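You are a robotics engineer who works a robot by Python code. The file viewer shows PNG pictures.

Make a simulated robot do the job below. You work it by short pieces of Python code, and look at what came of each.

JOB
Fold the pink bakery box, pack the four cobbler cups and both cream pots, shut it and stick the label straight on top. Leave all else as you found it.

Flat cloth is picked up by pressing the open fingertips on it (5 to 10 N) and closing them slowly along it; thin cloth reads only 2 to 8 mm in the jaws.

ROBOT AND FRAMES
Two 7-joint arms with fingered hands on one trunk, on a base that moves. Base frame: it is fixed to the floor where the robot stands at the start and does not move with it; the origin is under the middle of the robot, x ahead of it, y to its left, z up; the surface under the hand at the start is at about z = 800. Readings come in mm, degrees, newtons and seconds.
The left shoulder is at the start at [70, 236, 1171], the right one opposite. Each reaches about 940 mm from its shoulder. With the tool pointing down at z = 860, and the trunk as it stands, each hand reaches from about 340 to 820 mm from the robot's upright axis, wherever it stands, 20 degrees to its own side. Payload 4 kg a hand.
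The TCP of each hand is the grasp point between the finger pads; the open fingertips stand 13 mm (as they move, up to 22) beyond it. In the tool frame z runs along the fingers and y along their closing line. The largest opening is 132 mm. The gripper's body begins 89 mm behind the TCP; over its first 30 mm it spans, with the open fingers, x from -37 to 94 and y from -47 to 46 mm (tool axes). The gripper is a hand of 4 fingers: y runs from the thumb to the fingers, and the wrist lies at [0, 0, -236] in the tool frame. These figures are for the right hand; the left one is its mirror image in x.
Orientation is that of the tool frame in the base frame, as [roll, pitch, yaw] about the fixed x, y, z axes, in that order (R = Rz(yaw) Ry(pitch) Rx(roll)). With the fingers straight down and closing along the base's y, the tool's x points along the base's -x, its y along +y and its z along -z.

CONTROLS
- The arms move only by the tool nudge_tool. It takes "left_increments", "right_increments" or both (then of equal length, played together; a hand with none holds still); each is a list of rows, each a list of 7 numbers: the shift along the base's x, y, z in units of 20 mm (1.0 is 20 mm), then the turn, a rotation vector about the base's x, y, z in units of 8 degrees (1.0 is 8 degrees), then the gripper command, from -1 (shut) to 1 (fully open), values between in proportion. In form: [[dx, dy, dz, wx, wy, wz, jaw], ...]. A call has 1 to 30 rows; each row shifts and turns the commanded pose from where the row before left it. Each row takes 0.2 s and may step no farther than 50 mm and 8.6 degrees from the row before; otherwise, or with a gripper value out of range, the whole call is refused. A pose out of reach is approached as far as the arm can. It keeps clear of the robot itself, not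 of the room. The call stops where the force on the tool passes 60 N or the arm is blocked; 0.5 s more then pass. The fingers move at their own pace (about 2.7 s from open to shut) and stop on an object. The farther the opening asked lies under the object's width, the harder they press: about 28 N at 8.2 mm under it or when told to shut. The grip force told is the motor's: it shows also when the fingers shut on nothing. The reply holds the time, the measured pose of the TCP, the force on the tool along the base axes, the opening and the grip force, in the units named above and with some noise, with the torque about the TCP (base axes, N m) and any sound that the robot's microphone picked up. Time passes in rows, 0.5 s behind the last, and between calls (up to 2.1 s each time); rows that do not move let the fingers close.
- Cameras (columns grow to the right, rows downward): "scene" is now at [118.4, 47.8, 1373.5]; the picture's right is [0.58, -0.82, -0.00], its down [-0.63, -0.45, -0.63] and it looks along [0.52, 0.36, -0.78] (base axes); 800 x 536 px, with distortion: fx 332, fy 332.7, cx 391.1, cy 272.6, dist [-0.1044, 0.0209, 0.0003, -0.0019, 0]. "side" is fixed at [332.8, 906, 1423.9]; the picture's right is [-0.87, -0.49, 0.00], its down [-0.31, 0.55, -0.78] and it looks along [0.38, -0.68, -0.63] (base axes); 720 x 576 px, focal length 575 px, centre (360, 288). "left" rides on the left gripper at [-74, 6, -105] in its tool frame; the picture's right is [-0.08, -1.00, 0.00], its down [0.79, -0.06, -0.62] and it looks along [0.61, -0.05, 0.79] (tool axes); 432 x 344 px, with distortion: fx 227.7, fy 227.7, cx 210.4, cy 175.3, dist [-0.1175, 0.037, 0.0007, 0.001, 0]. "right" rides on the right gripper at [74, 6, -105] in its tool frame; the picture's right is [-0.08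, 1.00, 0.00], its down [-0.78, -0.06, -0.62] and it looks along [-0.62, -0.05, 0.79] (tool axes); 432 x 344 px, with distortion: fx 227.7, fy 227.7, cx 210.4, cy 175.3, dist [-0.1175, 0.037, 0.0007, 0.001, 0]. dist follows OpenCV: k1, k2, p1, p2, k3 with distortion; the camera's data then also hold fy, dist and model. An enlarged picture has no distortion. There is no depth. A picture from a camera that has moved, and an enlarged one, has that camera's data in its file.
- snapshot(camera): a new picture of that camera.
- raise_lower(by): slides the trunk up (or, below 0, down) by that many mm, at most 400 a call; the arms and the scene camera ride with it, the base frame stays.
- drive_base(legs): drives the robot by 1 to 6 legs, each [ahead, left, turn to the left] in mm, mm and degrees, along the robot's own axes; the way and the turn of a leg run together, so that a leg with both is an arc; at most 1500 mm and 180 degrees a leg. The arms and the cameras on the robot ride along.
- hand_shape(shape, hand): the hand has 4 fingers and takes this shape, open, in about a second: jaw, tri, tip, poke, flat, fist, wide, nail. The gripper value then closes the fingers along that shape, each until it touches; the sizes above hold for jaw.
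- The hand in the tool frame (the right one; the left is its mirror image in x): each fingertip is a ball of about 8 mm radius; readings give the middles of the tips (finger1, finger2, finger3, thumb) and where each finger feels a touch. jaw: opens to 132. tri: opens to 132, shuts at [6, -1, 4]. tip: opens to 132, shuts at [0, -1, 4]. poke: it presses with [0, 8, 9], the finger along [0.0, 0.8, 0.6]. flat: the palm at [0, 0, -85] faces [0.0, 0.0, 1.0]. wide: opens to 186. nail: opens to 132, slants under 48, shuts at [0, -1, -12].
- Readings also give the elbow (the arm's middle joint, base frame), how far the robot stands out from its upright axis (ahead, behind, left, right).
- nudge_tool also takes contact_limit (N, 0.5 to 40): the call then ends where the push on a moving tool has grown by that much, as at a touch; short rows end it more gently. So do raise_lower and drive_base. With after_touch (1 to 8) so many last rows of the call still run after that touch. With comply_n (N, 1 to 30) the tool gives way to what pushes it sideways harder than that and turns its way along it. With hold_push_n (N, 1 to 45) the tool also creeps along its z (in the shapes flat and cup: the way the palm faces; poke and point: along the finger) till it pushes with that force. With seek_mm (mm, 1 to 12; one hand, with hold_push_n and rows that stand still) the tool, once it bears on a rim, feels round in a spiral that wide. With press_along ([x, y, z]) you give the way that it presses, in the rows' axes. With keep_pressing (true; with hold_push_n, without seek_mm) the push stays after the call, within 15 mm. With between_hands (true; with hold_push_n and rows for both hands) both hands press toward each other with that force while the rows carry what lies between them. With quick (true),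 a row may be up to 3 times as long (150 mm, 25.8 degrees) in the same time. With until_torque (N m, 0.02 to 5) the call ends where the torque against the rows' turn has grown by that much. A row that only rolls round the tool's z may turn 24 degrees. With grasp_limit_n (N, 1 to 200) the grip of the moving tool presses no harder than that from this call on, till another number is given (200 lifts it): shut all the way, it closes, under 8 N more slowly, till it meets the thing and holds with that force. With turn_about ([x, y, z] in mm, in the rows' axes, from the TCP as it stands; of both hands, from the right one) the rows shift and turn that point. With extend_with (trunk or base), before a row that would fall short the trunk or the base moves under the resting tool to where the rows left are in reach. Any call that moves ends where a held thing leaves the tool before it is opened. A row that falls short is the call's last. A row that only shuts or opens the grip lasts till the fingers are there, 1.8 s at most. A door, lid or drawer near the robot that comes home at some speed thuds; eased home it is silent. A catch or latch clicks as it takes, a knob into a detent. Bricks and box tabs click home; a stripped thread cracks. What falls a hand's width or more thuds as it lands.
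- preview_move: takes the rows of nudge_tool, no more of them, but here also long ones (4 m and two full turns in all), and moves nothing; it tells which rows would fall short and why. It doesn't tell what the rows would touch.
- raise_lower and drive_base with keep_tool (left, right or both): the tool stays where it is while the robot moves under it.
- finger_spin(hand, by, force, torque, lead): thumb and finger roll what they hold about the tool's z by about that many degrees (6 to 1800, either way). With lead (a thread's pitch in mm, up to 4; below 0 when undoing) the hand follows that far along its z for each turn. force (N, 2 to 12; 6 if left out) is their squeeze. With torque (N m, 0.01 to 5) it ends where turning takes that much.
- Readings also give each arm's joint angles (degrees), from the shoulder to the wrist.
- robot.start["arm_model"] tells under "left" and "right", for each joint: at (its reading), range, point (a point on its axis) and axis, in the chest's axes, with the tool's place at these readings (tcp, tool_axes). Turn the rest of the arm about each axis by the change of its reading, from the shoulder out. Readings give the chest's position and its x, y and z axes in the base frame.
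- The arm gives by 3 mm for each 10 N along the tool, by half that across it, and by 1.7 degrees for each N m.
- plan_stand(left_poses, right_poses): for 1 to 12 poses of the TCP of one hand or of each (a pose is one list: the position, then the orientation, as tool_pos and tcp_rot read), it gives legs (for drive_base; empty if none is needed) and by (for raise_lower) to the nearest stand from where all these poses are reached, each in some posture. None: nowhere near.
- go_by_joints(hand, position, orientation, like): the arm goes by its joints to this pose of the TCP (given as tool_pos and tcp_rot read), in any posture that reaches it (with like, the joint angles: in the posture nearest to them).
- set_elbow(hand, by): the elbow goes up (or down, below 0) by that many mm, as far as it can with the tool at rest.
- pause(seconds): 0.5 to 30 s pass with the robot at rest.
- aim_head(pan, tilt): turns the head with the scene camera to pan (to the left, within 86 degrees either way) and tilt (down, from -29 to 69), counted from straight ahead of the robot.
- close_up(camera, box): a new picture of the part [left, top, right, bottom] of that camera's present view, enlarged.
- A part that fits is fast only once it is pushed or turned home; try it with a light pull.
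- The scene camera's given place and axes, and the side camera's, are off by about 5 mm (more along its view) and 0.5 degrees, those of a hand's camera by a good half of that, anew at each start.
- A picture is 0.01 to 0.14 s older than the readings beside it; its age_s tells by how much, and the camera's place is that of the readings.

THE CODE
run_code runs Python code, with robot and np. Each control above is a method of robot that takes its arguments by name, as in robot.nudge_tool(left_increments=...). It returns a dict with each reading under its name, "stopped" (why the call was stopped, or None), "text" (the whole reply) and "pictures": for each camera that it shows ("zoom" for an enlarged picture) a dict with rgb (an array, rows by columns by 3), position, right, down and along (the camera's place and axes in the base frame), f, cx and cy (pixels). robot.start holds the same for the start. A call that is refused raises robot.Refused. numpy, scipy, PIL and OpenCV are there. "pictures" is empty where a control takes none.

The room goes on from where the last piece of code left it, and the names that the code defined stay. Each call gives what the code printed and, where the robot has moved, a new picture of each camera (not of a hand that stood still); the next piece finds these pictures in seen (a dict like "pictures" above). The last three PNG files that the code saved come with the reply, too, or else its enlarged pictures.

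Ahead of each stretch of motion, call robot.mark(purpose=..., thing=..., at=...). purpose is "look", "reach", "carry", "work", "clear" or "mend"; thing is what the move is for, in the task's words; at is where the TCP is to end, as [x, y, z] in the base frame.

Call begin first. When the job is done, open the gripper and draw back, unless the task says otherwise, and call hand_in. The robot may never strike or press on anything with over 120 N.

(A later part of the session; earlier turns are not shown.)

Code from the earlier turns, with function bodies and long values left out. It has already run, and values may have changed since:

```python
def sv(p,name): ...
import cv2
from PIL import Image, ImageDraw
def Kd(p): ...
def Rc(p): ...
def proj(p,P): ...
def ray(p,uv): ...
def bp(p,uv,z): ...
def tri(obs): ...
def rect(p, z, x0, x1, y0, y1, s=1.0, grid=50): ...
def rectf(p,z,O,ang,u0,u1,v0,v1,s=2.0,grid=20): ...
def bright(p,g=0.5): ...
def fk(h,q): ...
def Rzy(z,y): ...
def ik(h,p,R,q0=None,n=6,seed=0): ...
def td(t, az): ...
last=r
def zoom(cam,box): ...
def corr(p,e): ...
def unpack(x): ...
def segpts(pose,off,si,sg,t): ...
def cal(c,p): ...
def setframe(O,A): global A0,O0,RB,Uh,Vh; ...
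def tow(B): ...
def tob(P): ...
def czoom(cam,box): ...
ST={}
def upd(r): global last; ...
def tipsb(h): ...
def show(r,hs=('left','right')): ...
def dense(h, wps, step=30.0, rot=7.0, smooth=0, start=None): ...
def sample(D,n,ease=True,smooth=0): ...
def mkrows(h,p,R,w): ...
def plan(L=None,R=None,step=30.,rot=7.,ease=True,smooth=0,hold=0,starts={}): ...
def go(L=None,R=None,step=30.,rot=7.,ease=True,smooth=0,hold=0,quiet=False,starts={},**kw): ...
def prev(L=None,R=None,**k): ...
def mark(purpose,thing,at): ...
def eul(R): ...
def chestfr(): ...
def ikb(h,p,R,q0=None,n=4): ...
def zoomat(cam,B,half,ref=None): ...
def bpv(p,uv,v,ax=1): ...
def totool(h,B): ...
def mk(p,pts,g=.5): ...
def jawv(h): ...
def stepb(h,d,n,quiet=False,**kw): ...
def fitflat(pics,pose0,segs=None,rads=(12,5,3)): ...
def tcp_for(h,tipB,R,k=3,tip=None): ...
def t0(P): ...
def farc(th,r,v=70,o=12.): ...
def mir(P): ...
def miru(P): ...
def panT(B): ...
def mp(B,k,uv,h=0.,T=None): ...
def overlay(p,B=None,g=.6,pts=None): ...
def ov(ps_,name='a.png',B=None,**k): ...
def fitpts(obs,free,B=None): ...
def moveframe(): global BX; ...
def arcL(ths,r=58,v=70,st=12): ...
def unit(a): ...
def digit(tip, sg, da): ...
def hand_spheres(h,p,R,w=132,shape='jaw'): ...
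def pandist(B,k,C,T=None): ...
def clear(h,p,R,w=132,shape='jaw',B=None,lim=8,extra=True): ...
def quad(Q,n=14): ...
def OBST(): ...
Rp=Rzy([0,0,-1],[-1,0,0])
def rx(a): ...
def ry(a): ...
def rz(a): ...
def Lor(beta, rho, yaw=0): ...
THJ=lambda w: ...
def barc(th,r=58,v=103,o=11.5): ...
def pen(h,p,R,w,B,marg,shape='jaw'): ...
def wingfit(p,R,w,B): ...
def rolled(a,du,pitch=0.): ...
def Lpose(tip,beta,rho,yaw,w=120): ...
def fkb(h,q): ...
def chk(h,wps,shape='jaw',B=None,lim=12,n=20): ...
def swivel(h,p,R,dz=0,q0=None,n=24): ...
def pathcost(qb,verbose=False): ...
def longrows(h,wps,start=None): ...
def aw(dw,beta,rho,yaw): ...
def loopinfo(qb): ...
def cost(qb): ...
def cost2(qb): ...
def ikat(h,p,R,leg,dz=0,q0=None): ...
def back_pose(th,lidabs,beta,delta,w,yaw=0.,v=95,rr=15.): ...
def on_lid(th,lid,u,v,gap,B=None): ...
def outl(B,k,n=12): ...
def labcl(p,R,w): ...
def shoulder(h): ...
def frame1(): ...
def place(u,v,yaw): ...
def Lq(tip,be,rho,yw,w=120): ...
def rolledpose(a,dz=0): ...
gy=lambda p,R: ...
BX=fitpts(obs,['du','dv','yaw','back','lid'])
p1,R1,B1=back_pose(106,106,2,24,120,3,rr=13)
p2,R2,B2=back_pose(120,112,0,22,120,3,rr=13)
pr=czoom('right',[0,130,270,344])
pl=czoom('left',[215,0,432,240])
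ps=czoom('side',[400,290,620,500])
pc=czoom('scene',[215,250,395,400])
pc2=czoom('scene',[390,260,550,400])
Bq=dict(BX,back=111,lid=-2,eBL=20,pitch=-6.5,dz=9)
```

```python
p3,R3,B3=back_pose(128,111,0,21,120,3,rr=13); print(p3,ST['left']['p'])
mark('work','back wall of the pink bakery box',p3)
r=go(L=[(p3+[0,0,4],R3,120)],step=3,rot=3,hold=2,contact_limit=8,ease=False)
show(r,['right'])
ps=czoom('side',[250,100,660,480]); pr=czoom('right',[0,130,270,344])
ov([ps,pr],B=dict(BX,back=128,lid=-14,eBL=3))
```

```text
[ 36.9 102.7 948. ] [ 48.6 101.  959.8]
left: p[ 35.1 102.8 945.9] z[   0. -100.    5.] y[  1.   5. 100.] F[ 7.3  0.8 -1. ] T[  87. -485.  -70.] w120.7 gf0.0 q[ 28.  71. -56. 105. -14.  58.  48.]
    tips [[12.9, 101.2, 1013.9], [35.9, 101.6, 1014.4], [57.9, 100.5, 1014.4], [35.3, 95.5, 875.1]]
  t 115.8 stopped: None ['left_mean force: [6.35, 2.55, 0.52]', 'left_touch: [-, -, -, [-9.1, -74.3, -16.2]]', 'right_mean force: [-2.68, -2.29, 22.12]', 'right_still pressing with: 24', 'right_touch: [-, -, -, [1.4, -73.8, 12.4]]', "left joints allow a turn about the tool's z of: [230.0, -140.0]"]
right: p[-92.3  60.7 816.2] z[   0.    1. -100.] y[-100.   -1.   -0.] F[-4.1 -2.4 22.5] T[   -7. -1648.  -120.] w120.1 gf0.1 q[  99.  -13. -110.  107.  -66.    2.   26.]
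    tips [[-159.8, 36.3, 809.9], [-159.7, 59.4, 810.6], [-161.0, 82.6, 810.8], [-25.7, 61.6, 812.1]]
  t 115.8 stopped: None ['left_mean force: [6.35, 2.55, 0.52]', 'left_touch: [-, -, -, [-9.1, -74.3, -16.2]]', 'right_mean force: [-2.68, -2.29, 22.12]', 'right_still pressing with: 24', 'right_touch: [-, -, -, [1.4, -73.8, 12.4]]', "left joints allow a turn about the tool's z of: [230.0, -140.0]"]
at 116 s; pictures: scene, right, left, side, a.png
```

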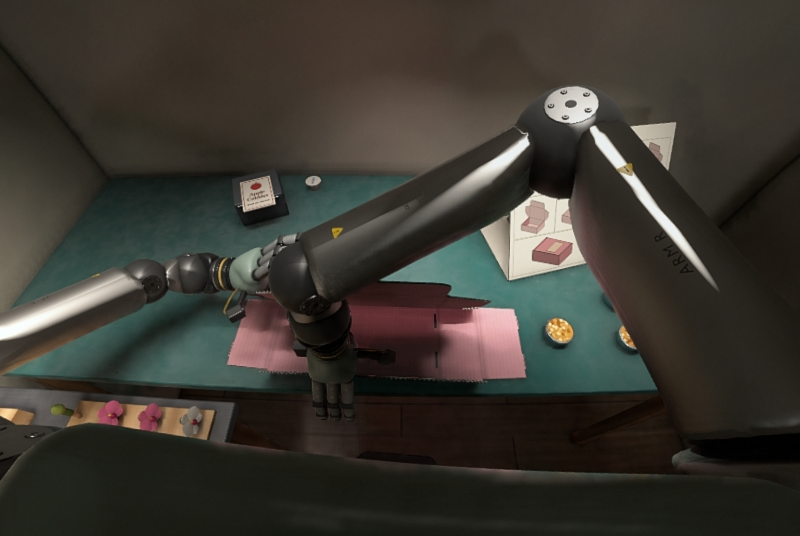

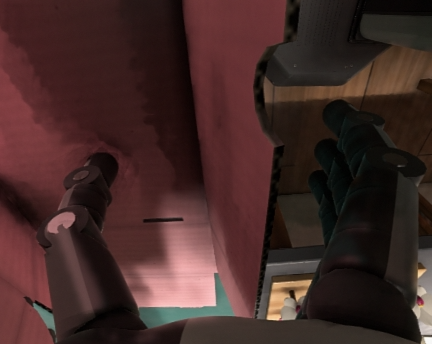

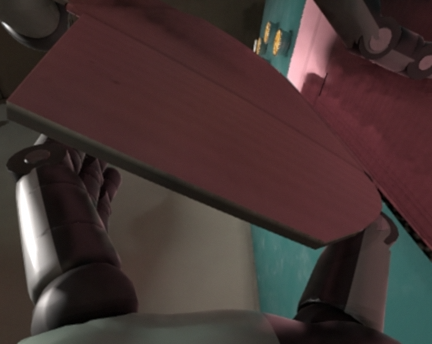

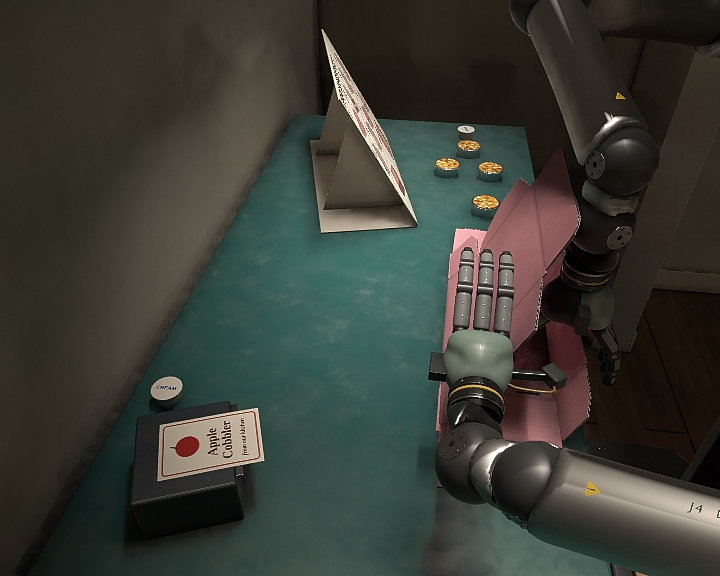

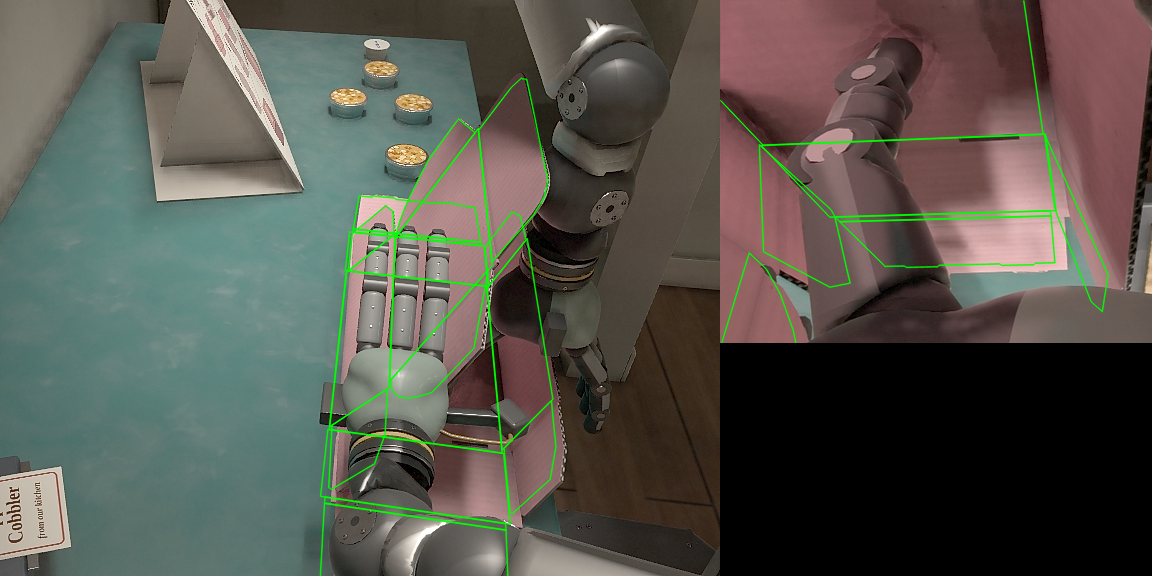

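```python
s=ST['left']; pe=s['p']+[-14.5,0,-20]
mark('work','back wall of the pink bakery box',pe)
r=go(L=[(s['p']+[-8,0,-9],None,120),(pe,None,120)],step=4,rot=3,hold=2,contact_limit=14,ease=False)
show(r,['right'])
ps=czoom('side',[250,100,660,480]); pl=cal('left',robot.snapshot(camera='left')['pictures']['left'])
ov([ps,pl],B=dict(BX,back=141,lid=-34,eBL=0,du=-4,yaw=1.3))
```

```text
left: p[ 19.9 105.2 928.7] z[   0. -100.    4.] y[ -0.   4. 100.] F[8.4 1.  9.4] T[ 153. -508.  -60.] w118.7 gf0.1 q[ 26.  72. -58. 105. -13.  58.  46.]
    tips [[-2.9, 103.3, 996.5], [20.1, 103.7, 997.2], [42.1, 102.5, 997.3], [20.4, 96.6, 861.9]]
  t 118.1 stopped: None ['left_mean force: [7.21, 4.57, 10.03]', 'left_touch: [-, -, -, [-7.5, -73.1, -16.3]]', 'right_mean force: [-7.41, -5.27, 23.97]', 'right_still pressing with: 24', 'right_touch: [-, -, -, [1.4, -76.5, 11.8]]', "left joints allow a turn about the tool's z of: [230.0, -150.0]"]
right: p[-94.5  58.7 813.4] z[   1.    1. -100.] y[-100.   -1.   -1.] F[-7.8 -1.8 24.7] T[   -5. -1733.  -180.] w120.7 gf0.1 q[  99.  -13. -110.  107.  -66.    1.   27.]
    tips [[-162.1, 34.5, 807.0], [-162.0, 57.6, 807.6], [-163.2, 80.8, 807.9], [-24.3, 59.1, 810.5]]
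  t 118.1 stopped: None ['left_mean force: [7.21, 4.57, 10.03]', 'left_touch: [-, -, -, [-7.5, -73.1, -16.3]]', 'right_mean force: [-7.41, -5.27, 23.97]', 'right_still pressing with: 24', 'right_touch: [-, -, -, [1.4, -76.5, 11.8]]', "left joints allow a turn about the tool's z of: [230.0, -150.0]"]
at 118 s; pictures: scene, left, side, a.png
```

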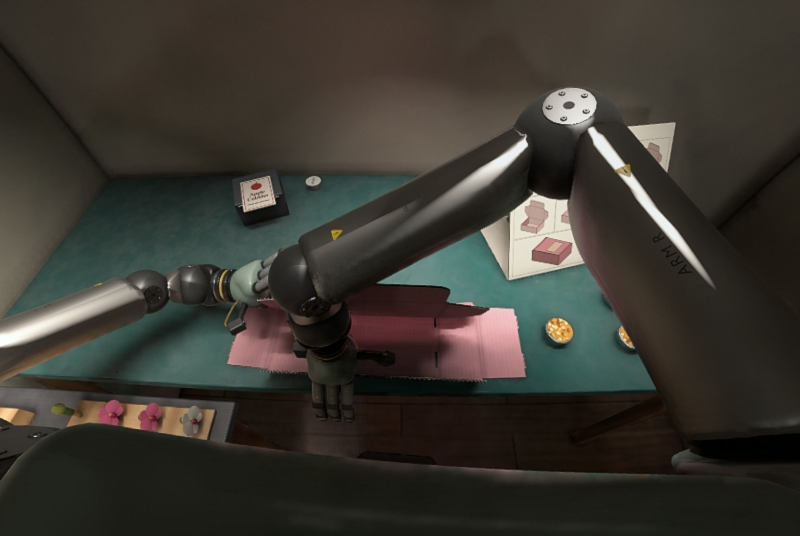

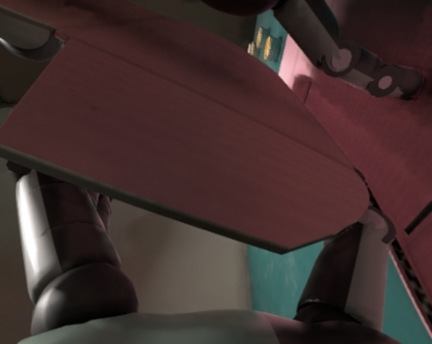

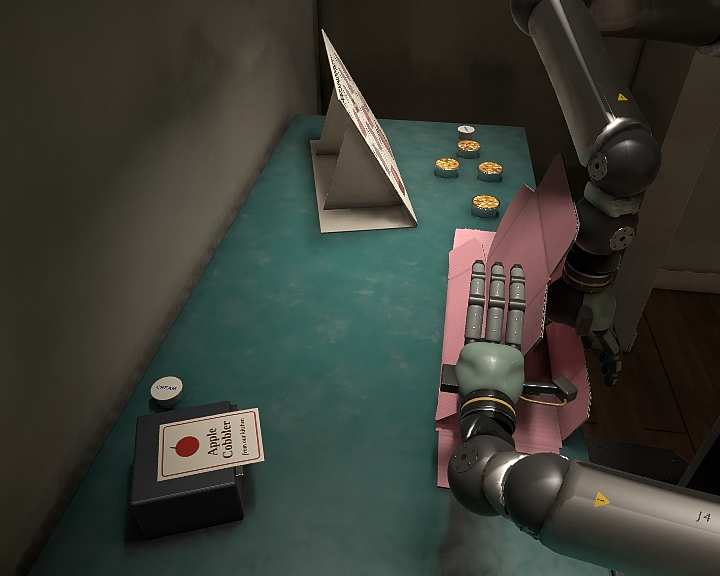

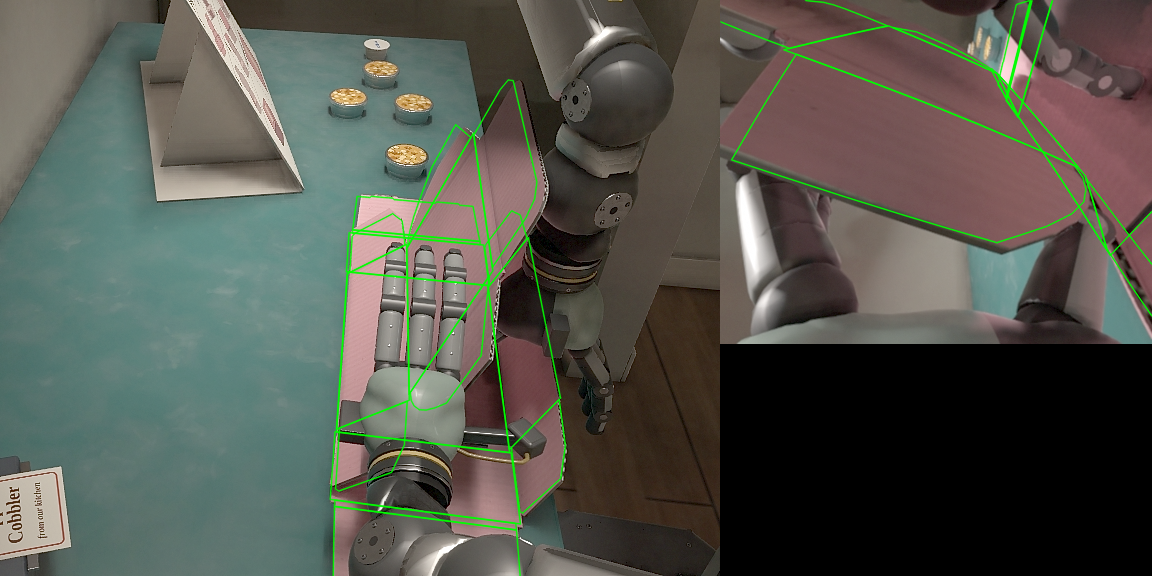

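```python
def thpose(tip,phi,roll=0.,yaw=0.,w=132,sg=1):
    # thumb low, fingers up, pointing to the box's middle (sg=1: from the left); phi pitch down, roll>0: fingers toward the robot; yaw>0: pointing away from robot
    R=rz(sg*yaw)@rx(sg*phi)@ry(-roll)@Rzy([0,-sg,0],[0,0,1])
    return np.array(tip,float)-R@THJ(w),R
print(thpose([0,0,0],20,20,10)[1].round(2))
pts=[((42,116,884),0,0,124),((82,131,893),2,0,97),((116,142,885),4,3,72),((126,165,858),8,8,68)]
wps=[]
for tip,ph,ro,th in pts:
    p,R=thpose(tip,ph,ro); wps.append((p,R,132))
    B=dict(BX,back=th,lid=min(-10,111-th),eBL=3,du=-4,yaw=1.3)
    print(p.round(0),ikb('left',p,R,ST['left']['q'],1)[1].round(0),clear('left',p,R,132,B=B,lim=14))
prev(L=wps,step=14)
```

```text
[[ 0.9 -0.3  0.2]
 [ 0.1 -0.4 -0.9]
 [ 0.3  0.9 -0.3]]
[ 42. 120. 960.] [ 22.  70. -42. 104. -28.  58.  44.] ['back:thd 12o', 'lid:thd 9o', 'eBL:thd 13o', 'wL:thd 8o']
[ 82. 132. 969.] [ 35.  68. -51.  97. -31.  60.  44.] ['lid:f+0d 10o', 'tuck:f+0d 9o', 'wL:tht 7o']
[112. 141. 961.] [ 45.  66. -60.  90. -34.  62.  39.] ['wL:thd -0o']
[115. 158. 933.] [ 51.  66. -68.  86. -37.  63.  29.] []
every row is in reach
left fingertips at the last pose, as now bent (base frame): [[511.0, 393.0, 992.0], [533.0, 401.0, 995.0], [555.0, 407.0, 997.0], [542.0, 423.0, 862.0]]
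at 118 s; pictures: scene, side
```

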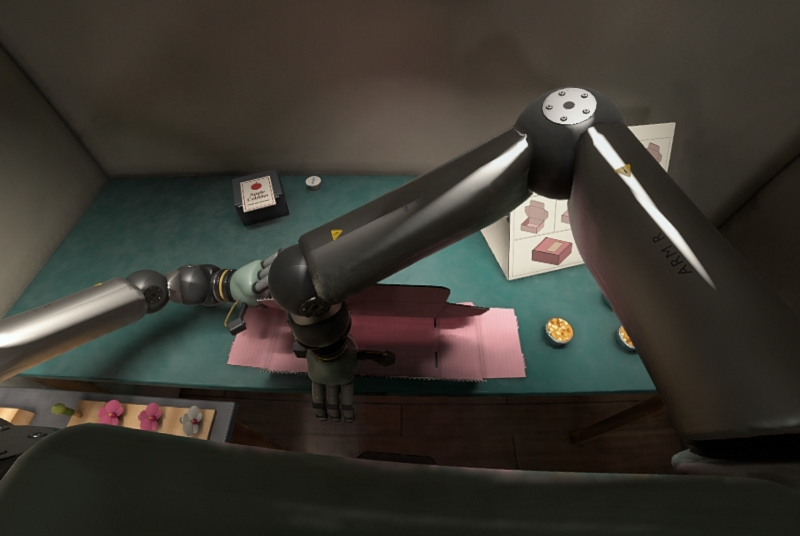

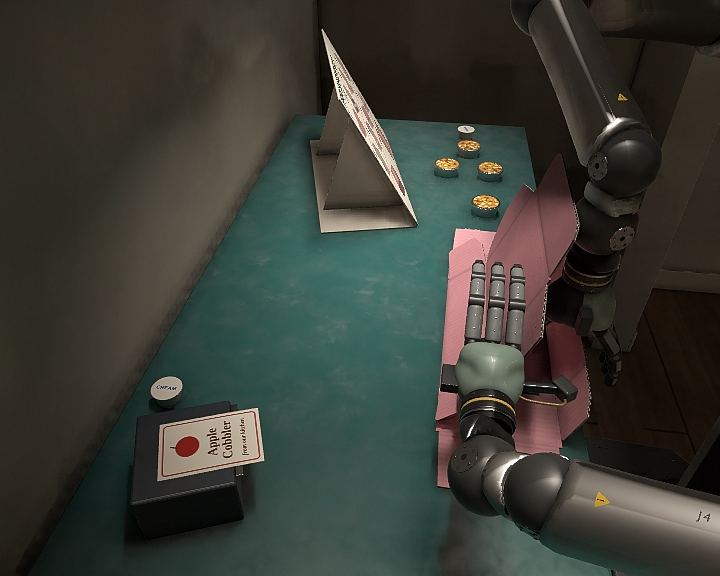

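```python
mark('clear','back wall of the pink bakery box',wps[-1][0])
r=go(L=wps,step=14,smooth=1); show(r,['right'])
ps=czoom('side',[250,100,660,480]); pc=czoom('scene',[150,140,600,440])
ov([ps,pc],B=dict(BX,back=68,lid=-10,eBL=3,du=-4,yaw=1.3))
```

```text
left: p[114.3 157.3 927.9] z[  1. -99. -13.] y[-11. -13.  99.] F[-0.6  0.  -0.5] T[-3. -9. 10.] w131.3 gf0.1 q[ 49.  66. -67.  87. -35.  62.  32.]
    tips [[83.8, 143.3, 997.4], [106.2, 142.0, 1000.3], [129.5, 142.1, 1002.2], [121.2, 163.9, 852.6]]
  t 121.7 stopped: None ['right_still pressing with: 24', 'right_touch: [-, -, -, [0.7, -77.2, 11.9]]', "left joints allow a turn about the tool's z of: [250.0, -160.0]"]
right: p[-94.4  58.9 813.5] z[   1.    1. -100.] y[-100.   -1.   -1.] F[-9.  -1.8 24. ] T[   -5. -1701.  -150.] w120.8 gf0.0 q[  99.  -13. -110.  107.  -66.    1.   27.]
    tips [[-162.0, 34.6, 807.1], [-161.8, 57.7, 807.7], [-163.0, 80.9, 808.0], [-24.2, 59.2, 810.6]]
  t 121.7 stopped: None ['right_still pressing with: 24', 'right_touch: [-, -, -, [0.7, -77.2, 11.9]]', "left joints allow a turn about the tool's z of: [250.0, -160.0]"]
at 122 s; pictures: scene, left, side, a.png
```

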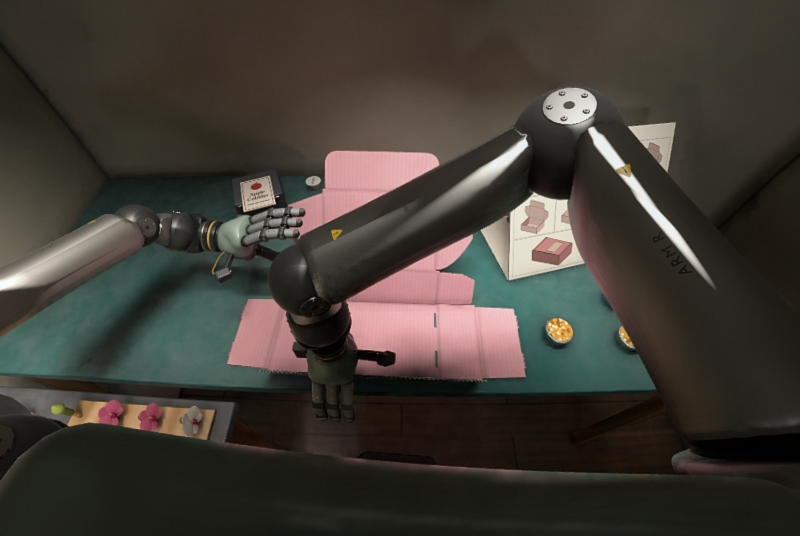

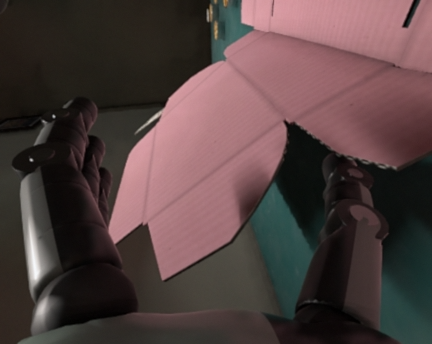

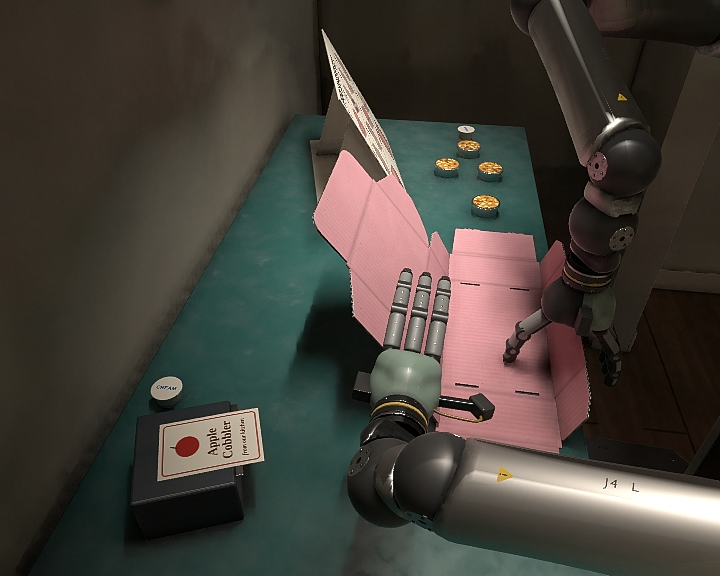

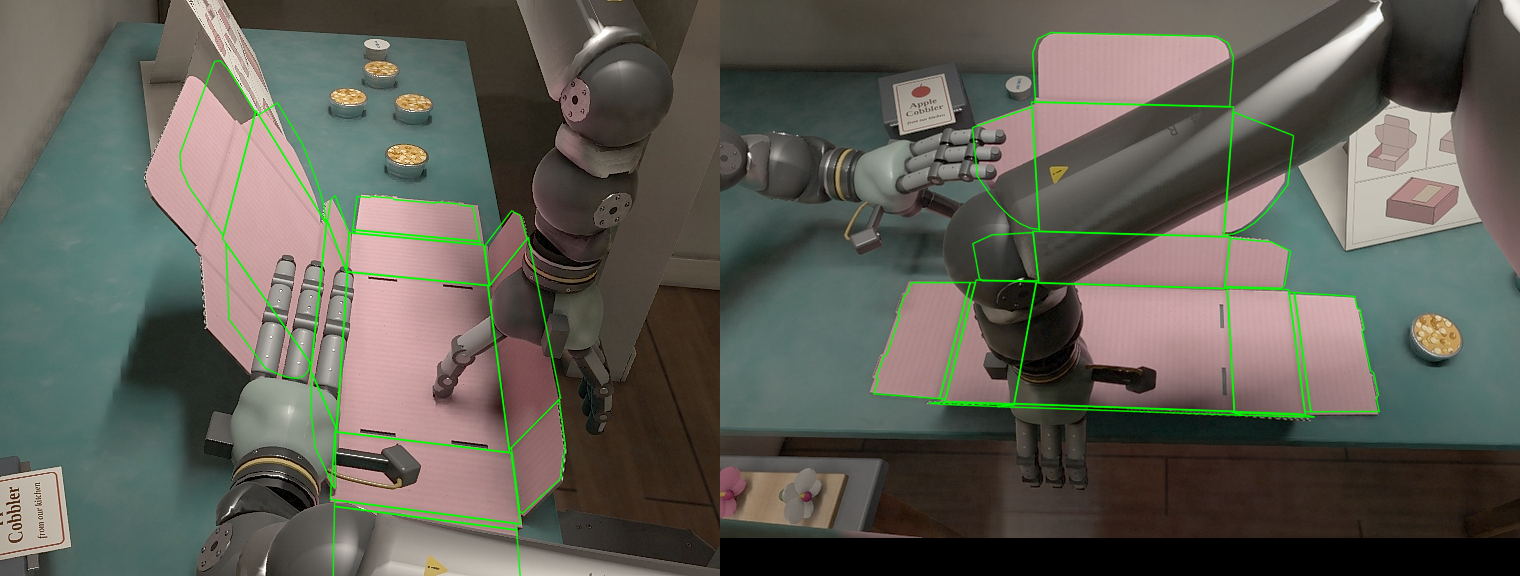

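```python
pl=czoom('left',[90,0,432,290])
Bq=dict(BX,back=66,lid=-17,eBL=3,du=-4,yaw=1.3)
obs=[(ps,(207,327),'wL',(281,180.7)),(ps,(262,380),'wL',(224,180.7)),(ps,(196,245),'lid',(311,111.6)),(ps,(241,121),'lid',(311,-111.6)),(ps,(356,196),'iR',(73.3,-284)),(ps,(478,204),'iR',(-73.3,-284)),
(pc,(152,392),'iL',(-73.3,284)),(pc,(187,282),'iL',(73.3,284)),(pc,(660,412),'iR',(-73.3,-284)),(pc,(635,297),'iR',(73.3,-284))]
Bq=fitpts([o for i,o in enumerate(obs) if i!=1],['du','dv','yaw','lid'],B=Bq)
im=overlay(pl,Bq,.6); Image.fromarray(cv2.resize(im,None,fx=2,fy=2,interpolation=cv2.INTER_CUBIC)).save('b.png')
ov([ps],B=Bq)
```

```text
{'du': -4.3, 'dv': 0.3, 'yaw': 1.1, 'lid': -15.9} res [0.3 3.7 4.3 2.5 6.4 1.4 5.7 1.8 0.4]
at 122 s; pictures: b.png, a.png
```

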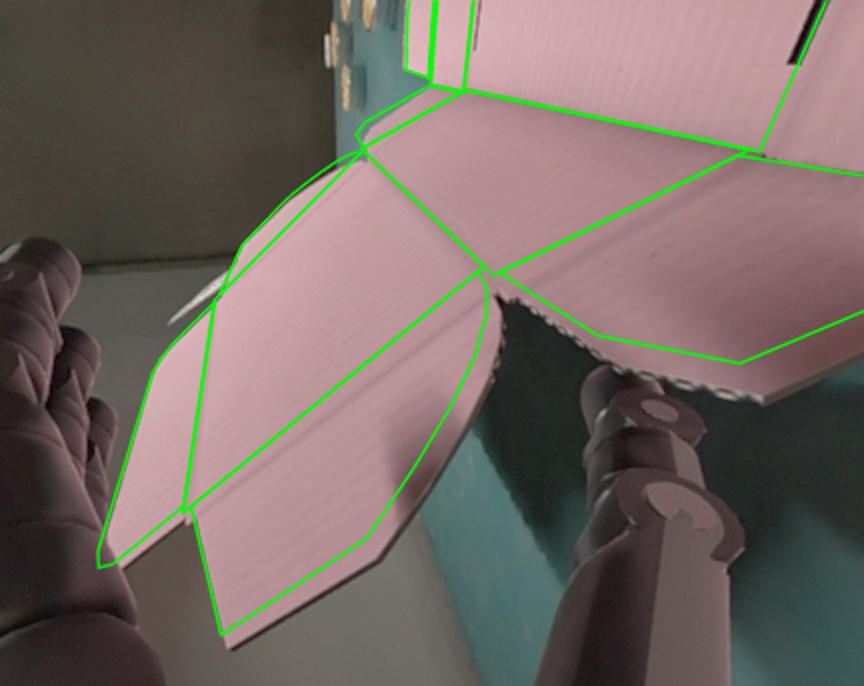

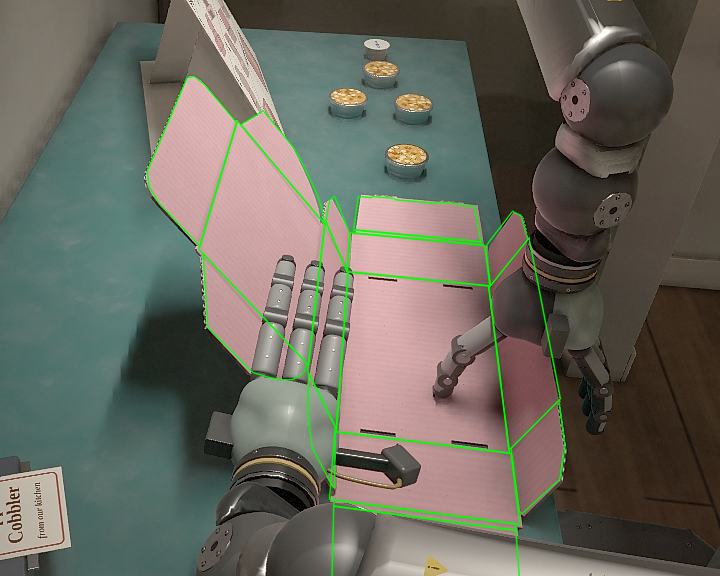

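```python
ob2=[(pl,(765/2,402/2),'eBL',(139,194.6)),(pl,(500/2,294/2),'back',(157,114)),(pl,(229/2,647/2),'wL',(281,180.7)),(pl,(380/2,560/2),'wL',(224,180.7)),(pl,(188/2,521/2),'lid',(311,109)),(pl,(364/2,160/2),'back',(157,-114))]
Bq=fitpts([o for i,o in enumerate(obs) if i!=1]+ob2,['du','dv','yaw','lid','back','eBL'],B=Bq)
im=overlay(pl,Bq,.6); Image.fromarray(cv2.resize(im,None,fx=2,fy=2,interpolation=cv2.INTER_CUBIC)).save('b.png')
```

```text
{'du': -4.7, 'dv': 1.6, 'yaw': 1.1, 'lid': -7.2, 'back': 59.6, 'eBL': 0.4} res [3.3 3.8 7.  2.7 6.6 1.5 3.9 3.2 2.  4.8 2.  1.7 2.4 3.9 3. ]
at 122 s; pictures: b.png
```

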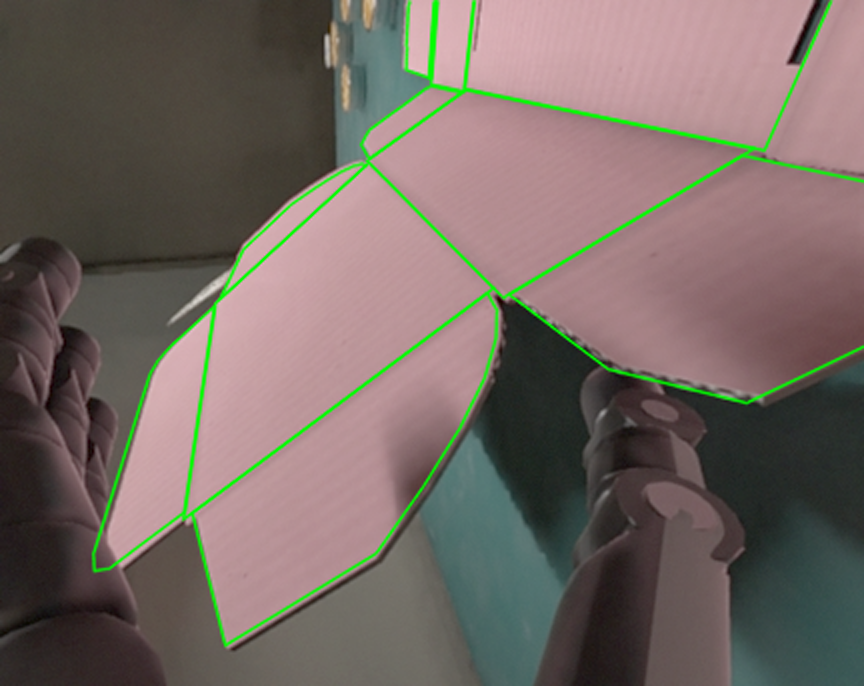

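```python
BX.update(back=60.,lid=-7.5,eBL=0.,du=-4.5,dv=1.0,yaw=1.1); moveframe()
print(t0([[-208,248,850],[-197,70,800],[-200,-110,800]]).round(0), ST['right']['p'].round(0), tipsb('left')[3].round(0))
def eartip(k,e,th,h,d,off=9.4,B=None):
    wall='back' if k[1]=='B' else 'front'; B=dict(B or BX); B[wall]=th; B[k]=e
    su=1 if wall=='back' else -1; sv_=1 if k[2]=='L' else -1
    return mp(B,k,(su*(79+h),sv_*(119.5+d)),-off),B
def hh(pl,Rl,wl,pr,Rr,wr):
    C,r_,nm=hand_spheres('left',pl,Rl,wl); C2,r2,nm2=hand_spheres('right',pr,Rr,wr)
    D=np.linalg.norm(C[:,None]-C2[None],axis=2)-r_[:,None]-r2[None]; i,j=np.unravel_index(D.argmin(),D.shape); return nm[i],nm2[j],round(D.min())
pR=np.array([-90,-50,813.]); 
WB=[]
#     e   th   h  d  off  phi roll yaw
for e,th,h,d,off,ph,ro,ya in [(0,60,22,60,17,8,8,-8),(15,69,17,60,9.4,8,8,-6),(40,66,16,60,9.4,8,8,-4),(65,63,15,60,9.4,8,6,0),(90,60,15,60,9.4,8,4,0),(115,58,15,60,9.4,8,2,2),(140,56,15,60,9.4,8,0,4),(160,55,15,60,9.4,8,0,6),(173,54,15,60,9.4,8,0,8)]:
    tip,B=eartip('eBL',e,th,h,d,off); p,R=thpose(tip,ph,ro,ya); WB.append((p,R,132))
    print(e,tip.round(0),ikb('left',p,R,ST['left']['q'],1)[1].round(0),clear('left',p,R,132,B=B,lim=8),hh(p,R,132,pR,Rp,120))
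WF=[]
for e,th,h,d,off,ph,ro,ya in [(0,69,20,60,17,8,-8,8),(15,78,16,60,9.4,8,-8,6),(40,75,15,60,9.4,8,-8,4),(65,72,15,60,9.4,8,-8,0),(90,69,15,60,9.4,8,-8,0),(115,67,15,60,9.4,8,-10,-2),(140,65,15,60,9.4,8,-12,-4),(160,64,15,60,9.4,8,-14,-6),(173,63,15,60,9.4,8,-15,-8)]:
    tip,B=eartip('eFL',e,th,h,d,off,dict(BX,eBL=85)); p,R=thpose(tip,ph,ro,ya); WF.append((p,R,132))
    print(e,tip.round(0),ikb('left',p,R,ST['left']['q'],1)[1].round(0),clear('left',p,R,132,B=B,lim=8),hh(p,R,132,pR,Rp,120))
print(ikb('right',pR,Rp,ST['right']['q'],1),clear('right',pR,Rp,120))
```

```text
[[-130.  267.  850.]
 [-110.   90.  800.]
 [-104.  -90.  800.]] [-89.  60. 814.] [129. 160. 853.]
0 [105. 180. 811.] [ 60.  63. -85.  77. -42.  72.  15.] ['eBL:thd 4o', 'table:thd 2'] ('f-23d', 'palm', 204)
15 [ 79. 180. 819.] [ 50.  68. -75.  86. -40.  68.  18.] ['eBL:thd -1o', 'oL:thd 7i'] ('f-23d', 'palm', 188)
40 [ 57. 172. 828.] [ 38.  72. -63.  94. -37.  63.  23.] ['eBL:thd -1o'] ('f-23d', 'palm', 168)
65 [ 41. 153. 837.] [ 22.  75. -47. 103. -30.  56.  31.] ['eBL:thd -1o'] ('f-23d', 'palm', 146)
90 [ 35. 129. 844.] [ 21.  73. -45. 107. -29.  52.  35.] ['eBL:thd -1o'] ('f-23d', 'palm', 127)
115 [ 37. 103. 844.] [ 20.  71. -45. 109. -27.  46.  40.] ['eBL:thd -1o'] ('f-23d', 'palm', 114)
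140 [ 49.  80. 839.] [ 24.  69. -49. 109. -24.  42.  44.] ['eBL:thd -1o'] ('f-23d', 'palm', 106)
160 [ 64.  66. 830.] [ 26.  66. -52. 108. -23.  39.  44.] ['eBL:thd -1o'] ('f-23d', 'palm', 106)
173 [ 74.  61. 823.] [ 24.  64. -49. 107. -23.  37.  44.] ['back:thd 6i', 'eBL:thd -1o'] ('f-23d', 'palm', 112)
0 [-102.  180.  813.] [  4.  95. -64. 119.  11.  52.  49.] ['eFL:thd 5o', 'table:thd 4'] ('f-23d', 'palm', 142)
15 [-76. 180. 818.] [  7.  92. -59. 116.   5.  54.  51.] ['eFL:thd -1o', 'oL:thd 6i'] ('f-23d', 'palm', 143)
40 [-53. 172. 823.] [  9.  88. -55. 114.  -3.  54.  50.] ['eFL:thd -1o'] ('f-23d', 'palm', 138)
65 [-36. 153. 830.] [ 11.  83. -47. 112. -17.  55.  47.] ['eFL:thd -1o'] ('f-23d', 'palm', 127)
90 [-28. 129. 836.] [ 11.  80. -44. 114. -20.  51.  48.] ['eFL:thd -1o'] ('f-23d', 'palm', 109)
115 [-31. 103. 837.] [ 14.  75. -45. 114. -26.  48.  49.] ['eFL:thd -1o'] ('f-23d', 'palm', 88)
140 [-44.  80. 834.] [ 18.  73. -48. 116. -27.  45.  50.] ['eFL:thd -1o'] ('f-23d', 'palm', 64)
160 [-59.  66. 827.] [ 19.  71. -50. 116. -29.  44.  50.] ['eFL:thd -1o'] ('f-23d', 'palm', 45)
173 [-71.  61. 822.] [ 20.  70. -51. 116. -31.  44.  49.] ['front:thd 6i', 'eFL:thd -1o'] ('f-23d', 'palm', 33)
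(np.float64(0.0017130646895506109), array([ 102. ,    2.2, -116.7,  123.1,  -61.5,   -3.4,   24.7])) ['base:thd -2i', 'table:thd 0']
at 122 s; pictures: none, as the robot has not moved
```

```python
s=ST['right']; p0=s['p']
Rw=[(p0+[0,0,16],None,120,12),([-90,-50,p0[2]+16],Rp,120),([-90,-50,p0[2]+9],Rp,120,10)]
pm,Rm=thpose([118,176,830],8,8,-4)
Lw=[(pm,Rm,132),WB[0]]
prev(L=Lw,R=Rw)
mark('reach','back-left ear of the pink bakery box',WB[0][0])
r=go(L=Lw,R=Rw)
r=robot.nudge_tool(right_increments=[[0,0,0,0,0,0,jawv('right')]]*5,hold_push_n=20,keep_pressing=True); show(r)
pl=cal('left',robot.snapshot(camera='left')['pictures']['left']); pc=czoom('scene',[150,140,600,440])
ov([pc,pl])
```

```text
every row is in reach
left fingertips at the last pose, as now bent (base frame): [[472.0, 404.0, 956.0], [495.0, 409.0, 959.0], [517.0, 413.0, 962.0], [511.0, 435.0, 813.0]]
right fingertips at the last pose, as now bent (base frame): [[352.0, 107.0, 812.0], [344.0, 129.0, 813.0], [336.0, 150.0, 813.0], [474.0, 176.0, 807.0]]
left: p[ 95.2 174.5 886. ] z[-14. -98. -14.] y[-16. -12.  98.] F[ 0.  -0.2  0.8] T[-29. -21.  10.] w131.3 gf0.1 q[ 59.  64. -84.  79. -43.  71.  15.]
    tips [[60.6, 165.1, 954.3], [82.3, 160.4, 958.0], [105.3, 156.9, 960.6], [105.6, 180.2, 811.0]]
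right: p[-88.  -49.  817.5] z[  -4.   -1. -100.] y[-100.   -0.    4.] F[-2.3  1.4  6.7] T[   8. -386.   90.] w120.8 gf0.1 q[ 101.    4. -114.  123.  -65.   -1.   23.]
    tips [[-155.9, -72.8, 814.3], [-155.6, -49.7, 814.6], [-156.6, -26.5, 814.6], [-16.6, -48.9, 811.5]]
  t 123.6 stopped: None ['right_touch: [-, -, -, [-2.0, -78.4, 11.3]]', "left joints allow a turn about the tool's z of: [270.0, -180.0]", "right joints allow a turn about the tool's z of: [150.0, -200.0]"]
left: p[ 93.9 174.3 886.3] z[-14. -98. -14.] y[-16. -12.  98.] F[-0.1 -0.1  0. ] T[22.  3. 10.] w131.3 gf0.0 q[ 59.  63. -84.  79. -43.  71.  15.]
    tips [[59.2, 164.7, 954.6], [81.0, 160.0, 958.3], [104.0, 156.5, 960.9], [104.2, 180.1, 811.3]]
right: p[-88.9 -48.9 814. ] z[  -0.   -0. -100.] y[-100.   -0.    0.] F[-4.1  0.3 17.1] T[   55. -1362.   -70.] w120.5 gf0.1 q[ 100.    3. -114.  124.  -65.   -4.   25.]
    tips [[-156.7, -72.7, 808.4], [-156.4, -49.6, 808.8], [-157.4, -26.4, 808.9], [-17.4, -48.7, 810.4]]
  t 124.7 stopped: None ['left_mean force: [0.01, -0.13, -0.12]', 'right_mean force: [-3.48, -1.54, 14.82]', 'right_still pressing with: 20', 'right_touch: [-, -, -, [-0.9, -78.1, 11.0]]', "right joints allow a turn about the tool's z of: [150.0, -200.0]"]
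at 125 s; pictures: scene, right, left, side, a.png
```

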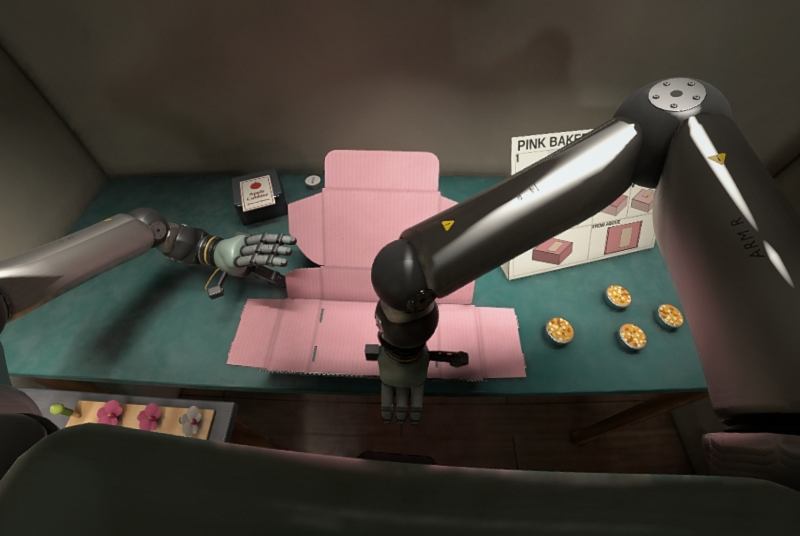

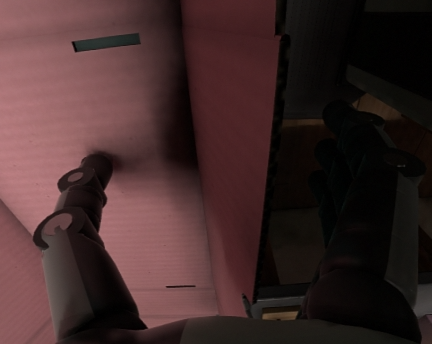

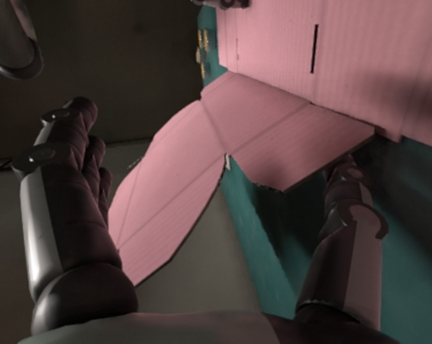

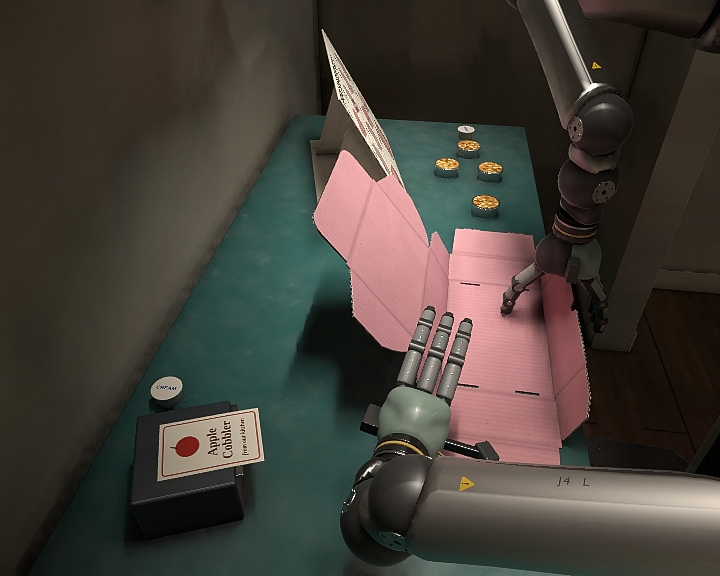

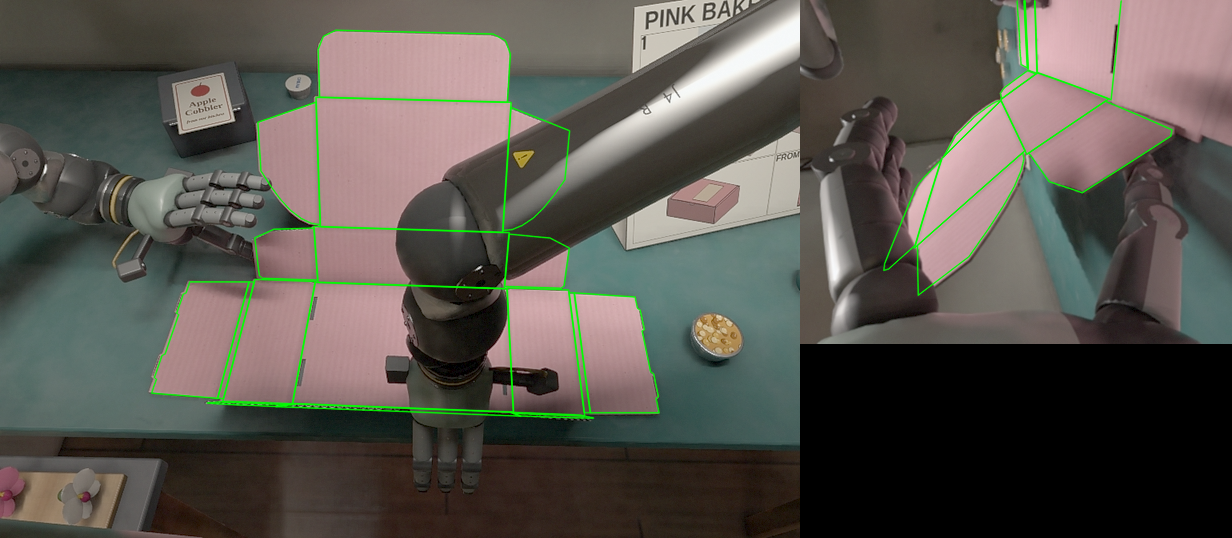

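```python
mark('work','back-left ear of the pink bakery box',WB[-1][0])
r=go(L=WB[1:],step=13,hold=3)
pl=cal('left',robot.snapshot(camera='left')['pictures']['left']); pc=czoom('scene',[230,220,420,360]); ps=czoom('side',[300,200,600,440])
ov([pc,pl],B=dict(BX,eBL=173,back=54)); ov([ps],name='b.png',B=dict(BX,eBL=173,back=54))
```

```text
left: p[ 74.9  54.7 901.2] z[ 14. -98. -14.] y[  2. -14.  99.] F[-2.2  2.2  4.7] T[150. 147.  10.] w131.4 gf0.0 q[ 34.  68. -65. 108. -13.  37.  48.]
    tips [[54.1, 37.0, 973.4], [76.5, 39.0, 974.0], [99.6, 42.6, 973.4], [74.6, 61.0, 827.7]]
  t 129.0 stopped: None ['left_mean force: [-2.6, 1.09, 4.56]', 'left_touch: [-, -, -, [5.8, -82.5, 11.3]]', 'right_mean force: [-1.24, -1.41, 19.41]', 'right_still pressing with: 20', 'right_touch: [-, -, -, [-1.2, -76.9, 12.1]]', "left joints allow a turn about the tool's z of: [230.0, -130.0]"]
at 129 s; pictures: scene, left, side, a.png, b.png
```

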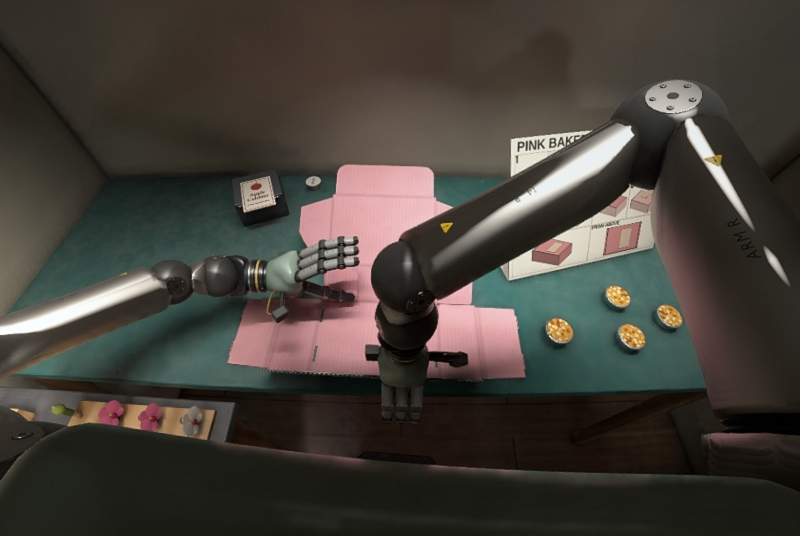

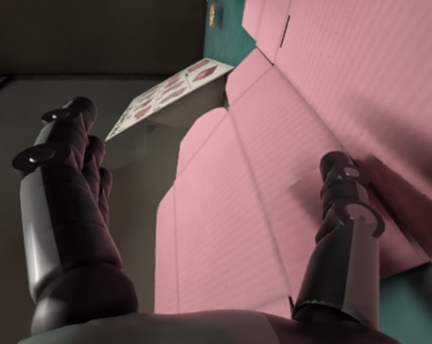

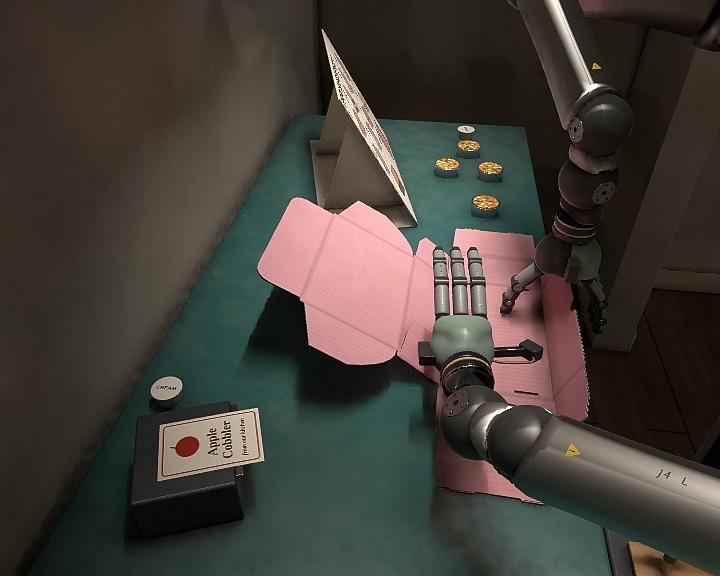

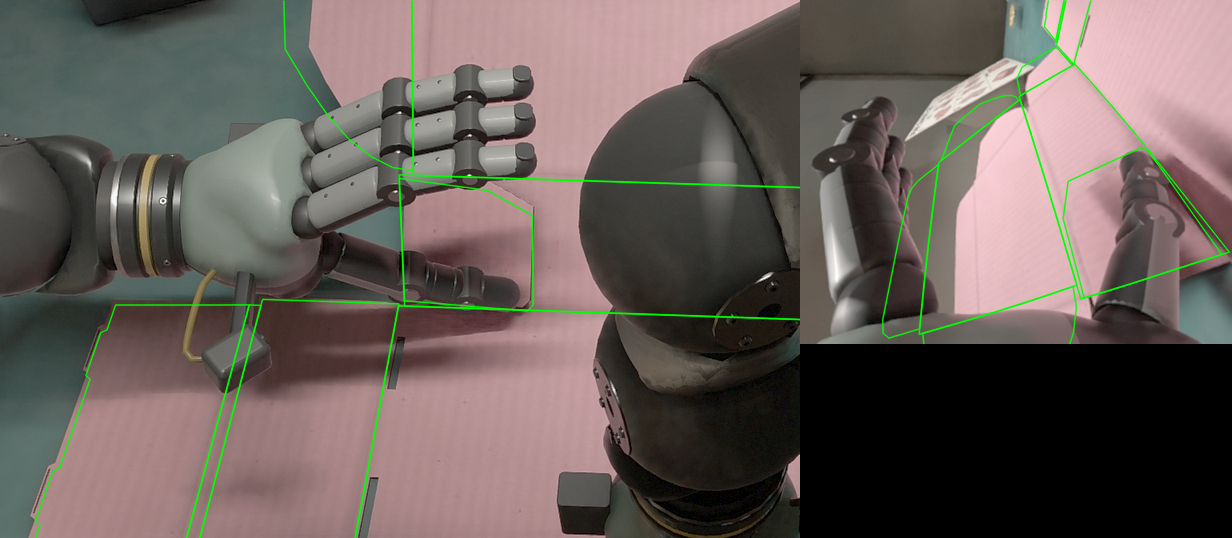

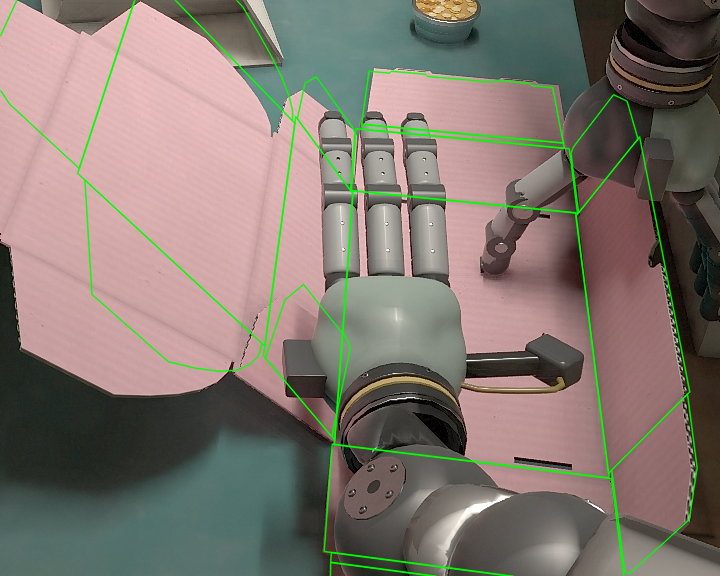

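```python
obs=[(ps,(21,347),'wL',(281,180.7)),(ps,(113,393),'wL',(224,180.7)),(ps,(80,33),'lid',(311,-109)),(ps,(136,2),'wR',(281,-180.7)),(ps,(238,373),'back',(157,119.5)),(ps,(303,82),'eBR',(139,-194.6)),(ps,(258,313),'eBL',(151.6,169.5)),
     (pc,(533,207),'eBL',(139,194.6)),(pc,(490,183),'eBL',(151.6,169.5))]
Bq=fitpts(obs,['lid','back','eBL'],B=dict(BX,back=38,eBL=160))
ov([pc,ps],B=Bq)
for k in ('back','eBL'): print(k,pandist(Bq,k,tipsb('left')[3:4],panT(Bq)))
```

```text
{'lid': -11.7, 'back': 39.8, 'eBL': 174.1} res [1.3 2.7 0.4 0.4 2.5 3.9 1.2 1.8 1.7]
back (array([22.2]), array([[93. , 61. , 23.6]]))
eBL (array([16.1]), array([[ 93. , 180.1, -17.4]]))
at 129 s; pictures: a.png
```

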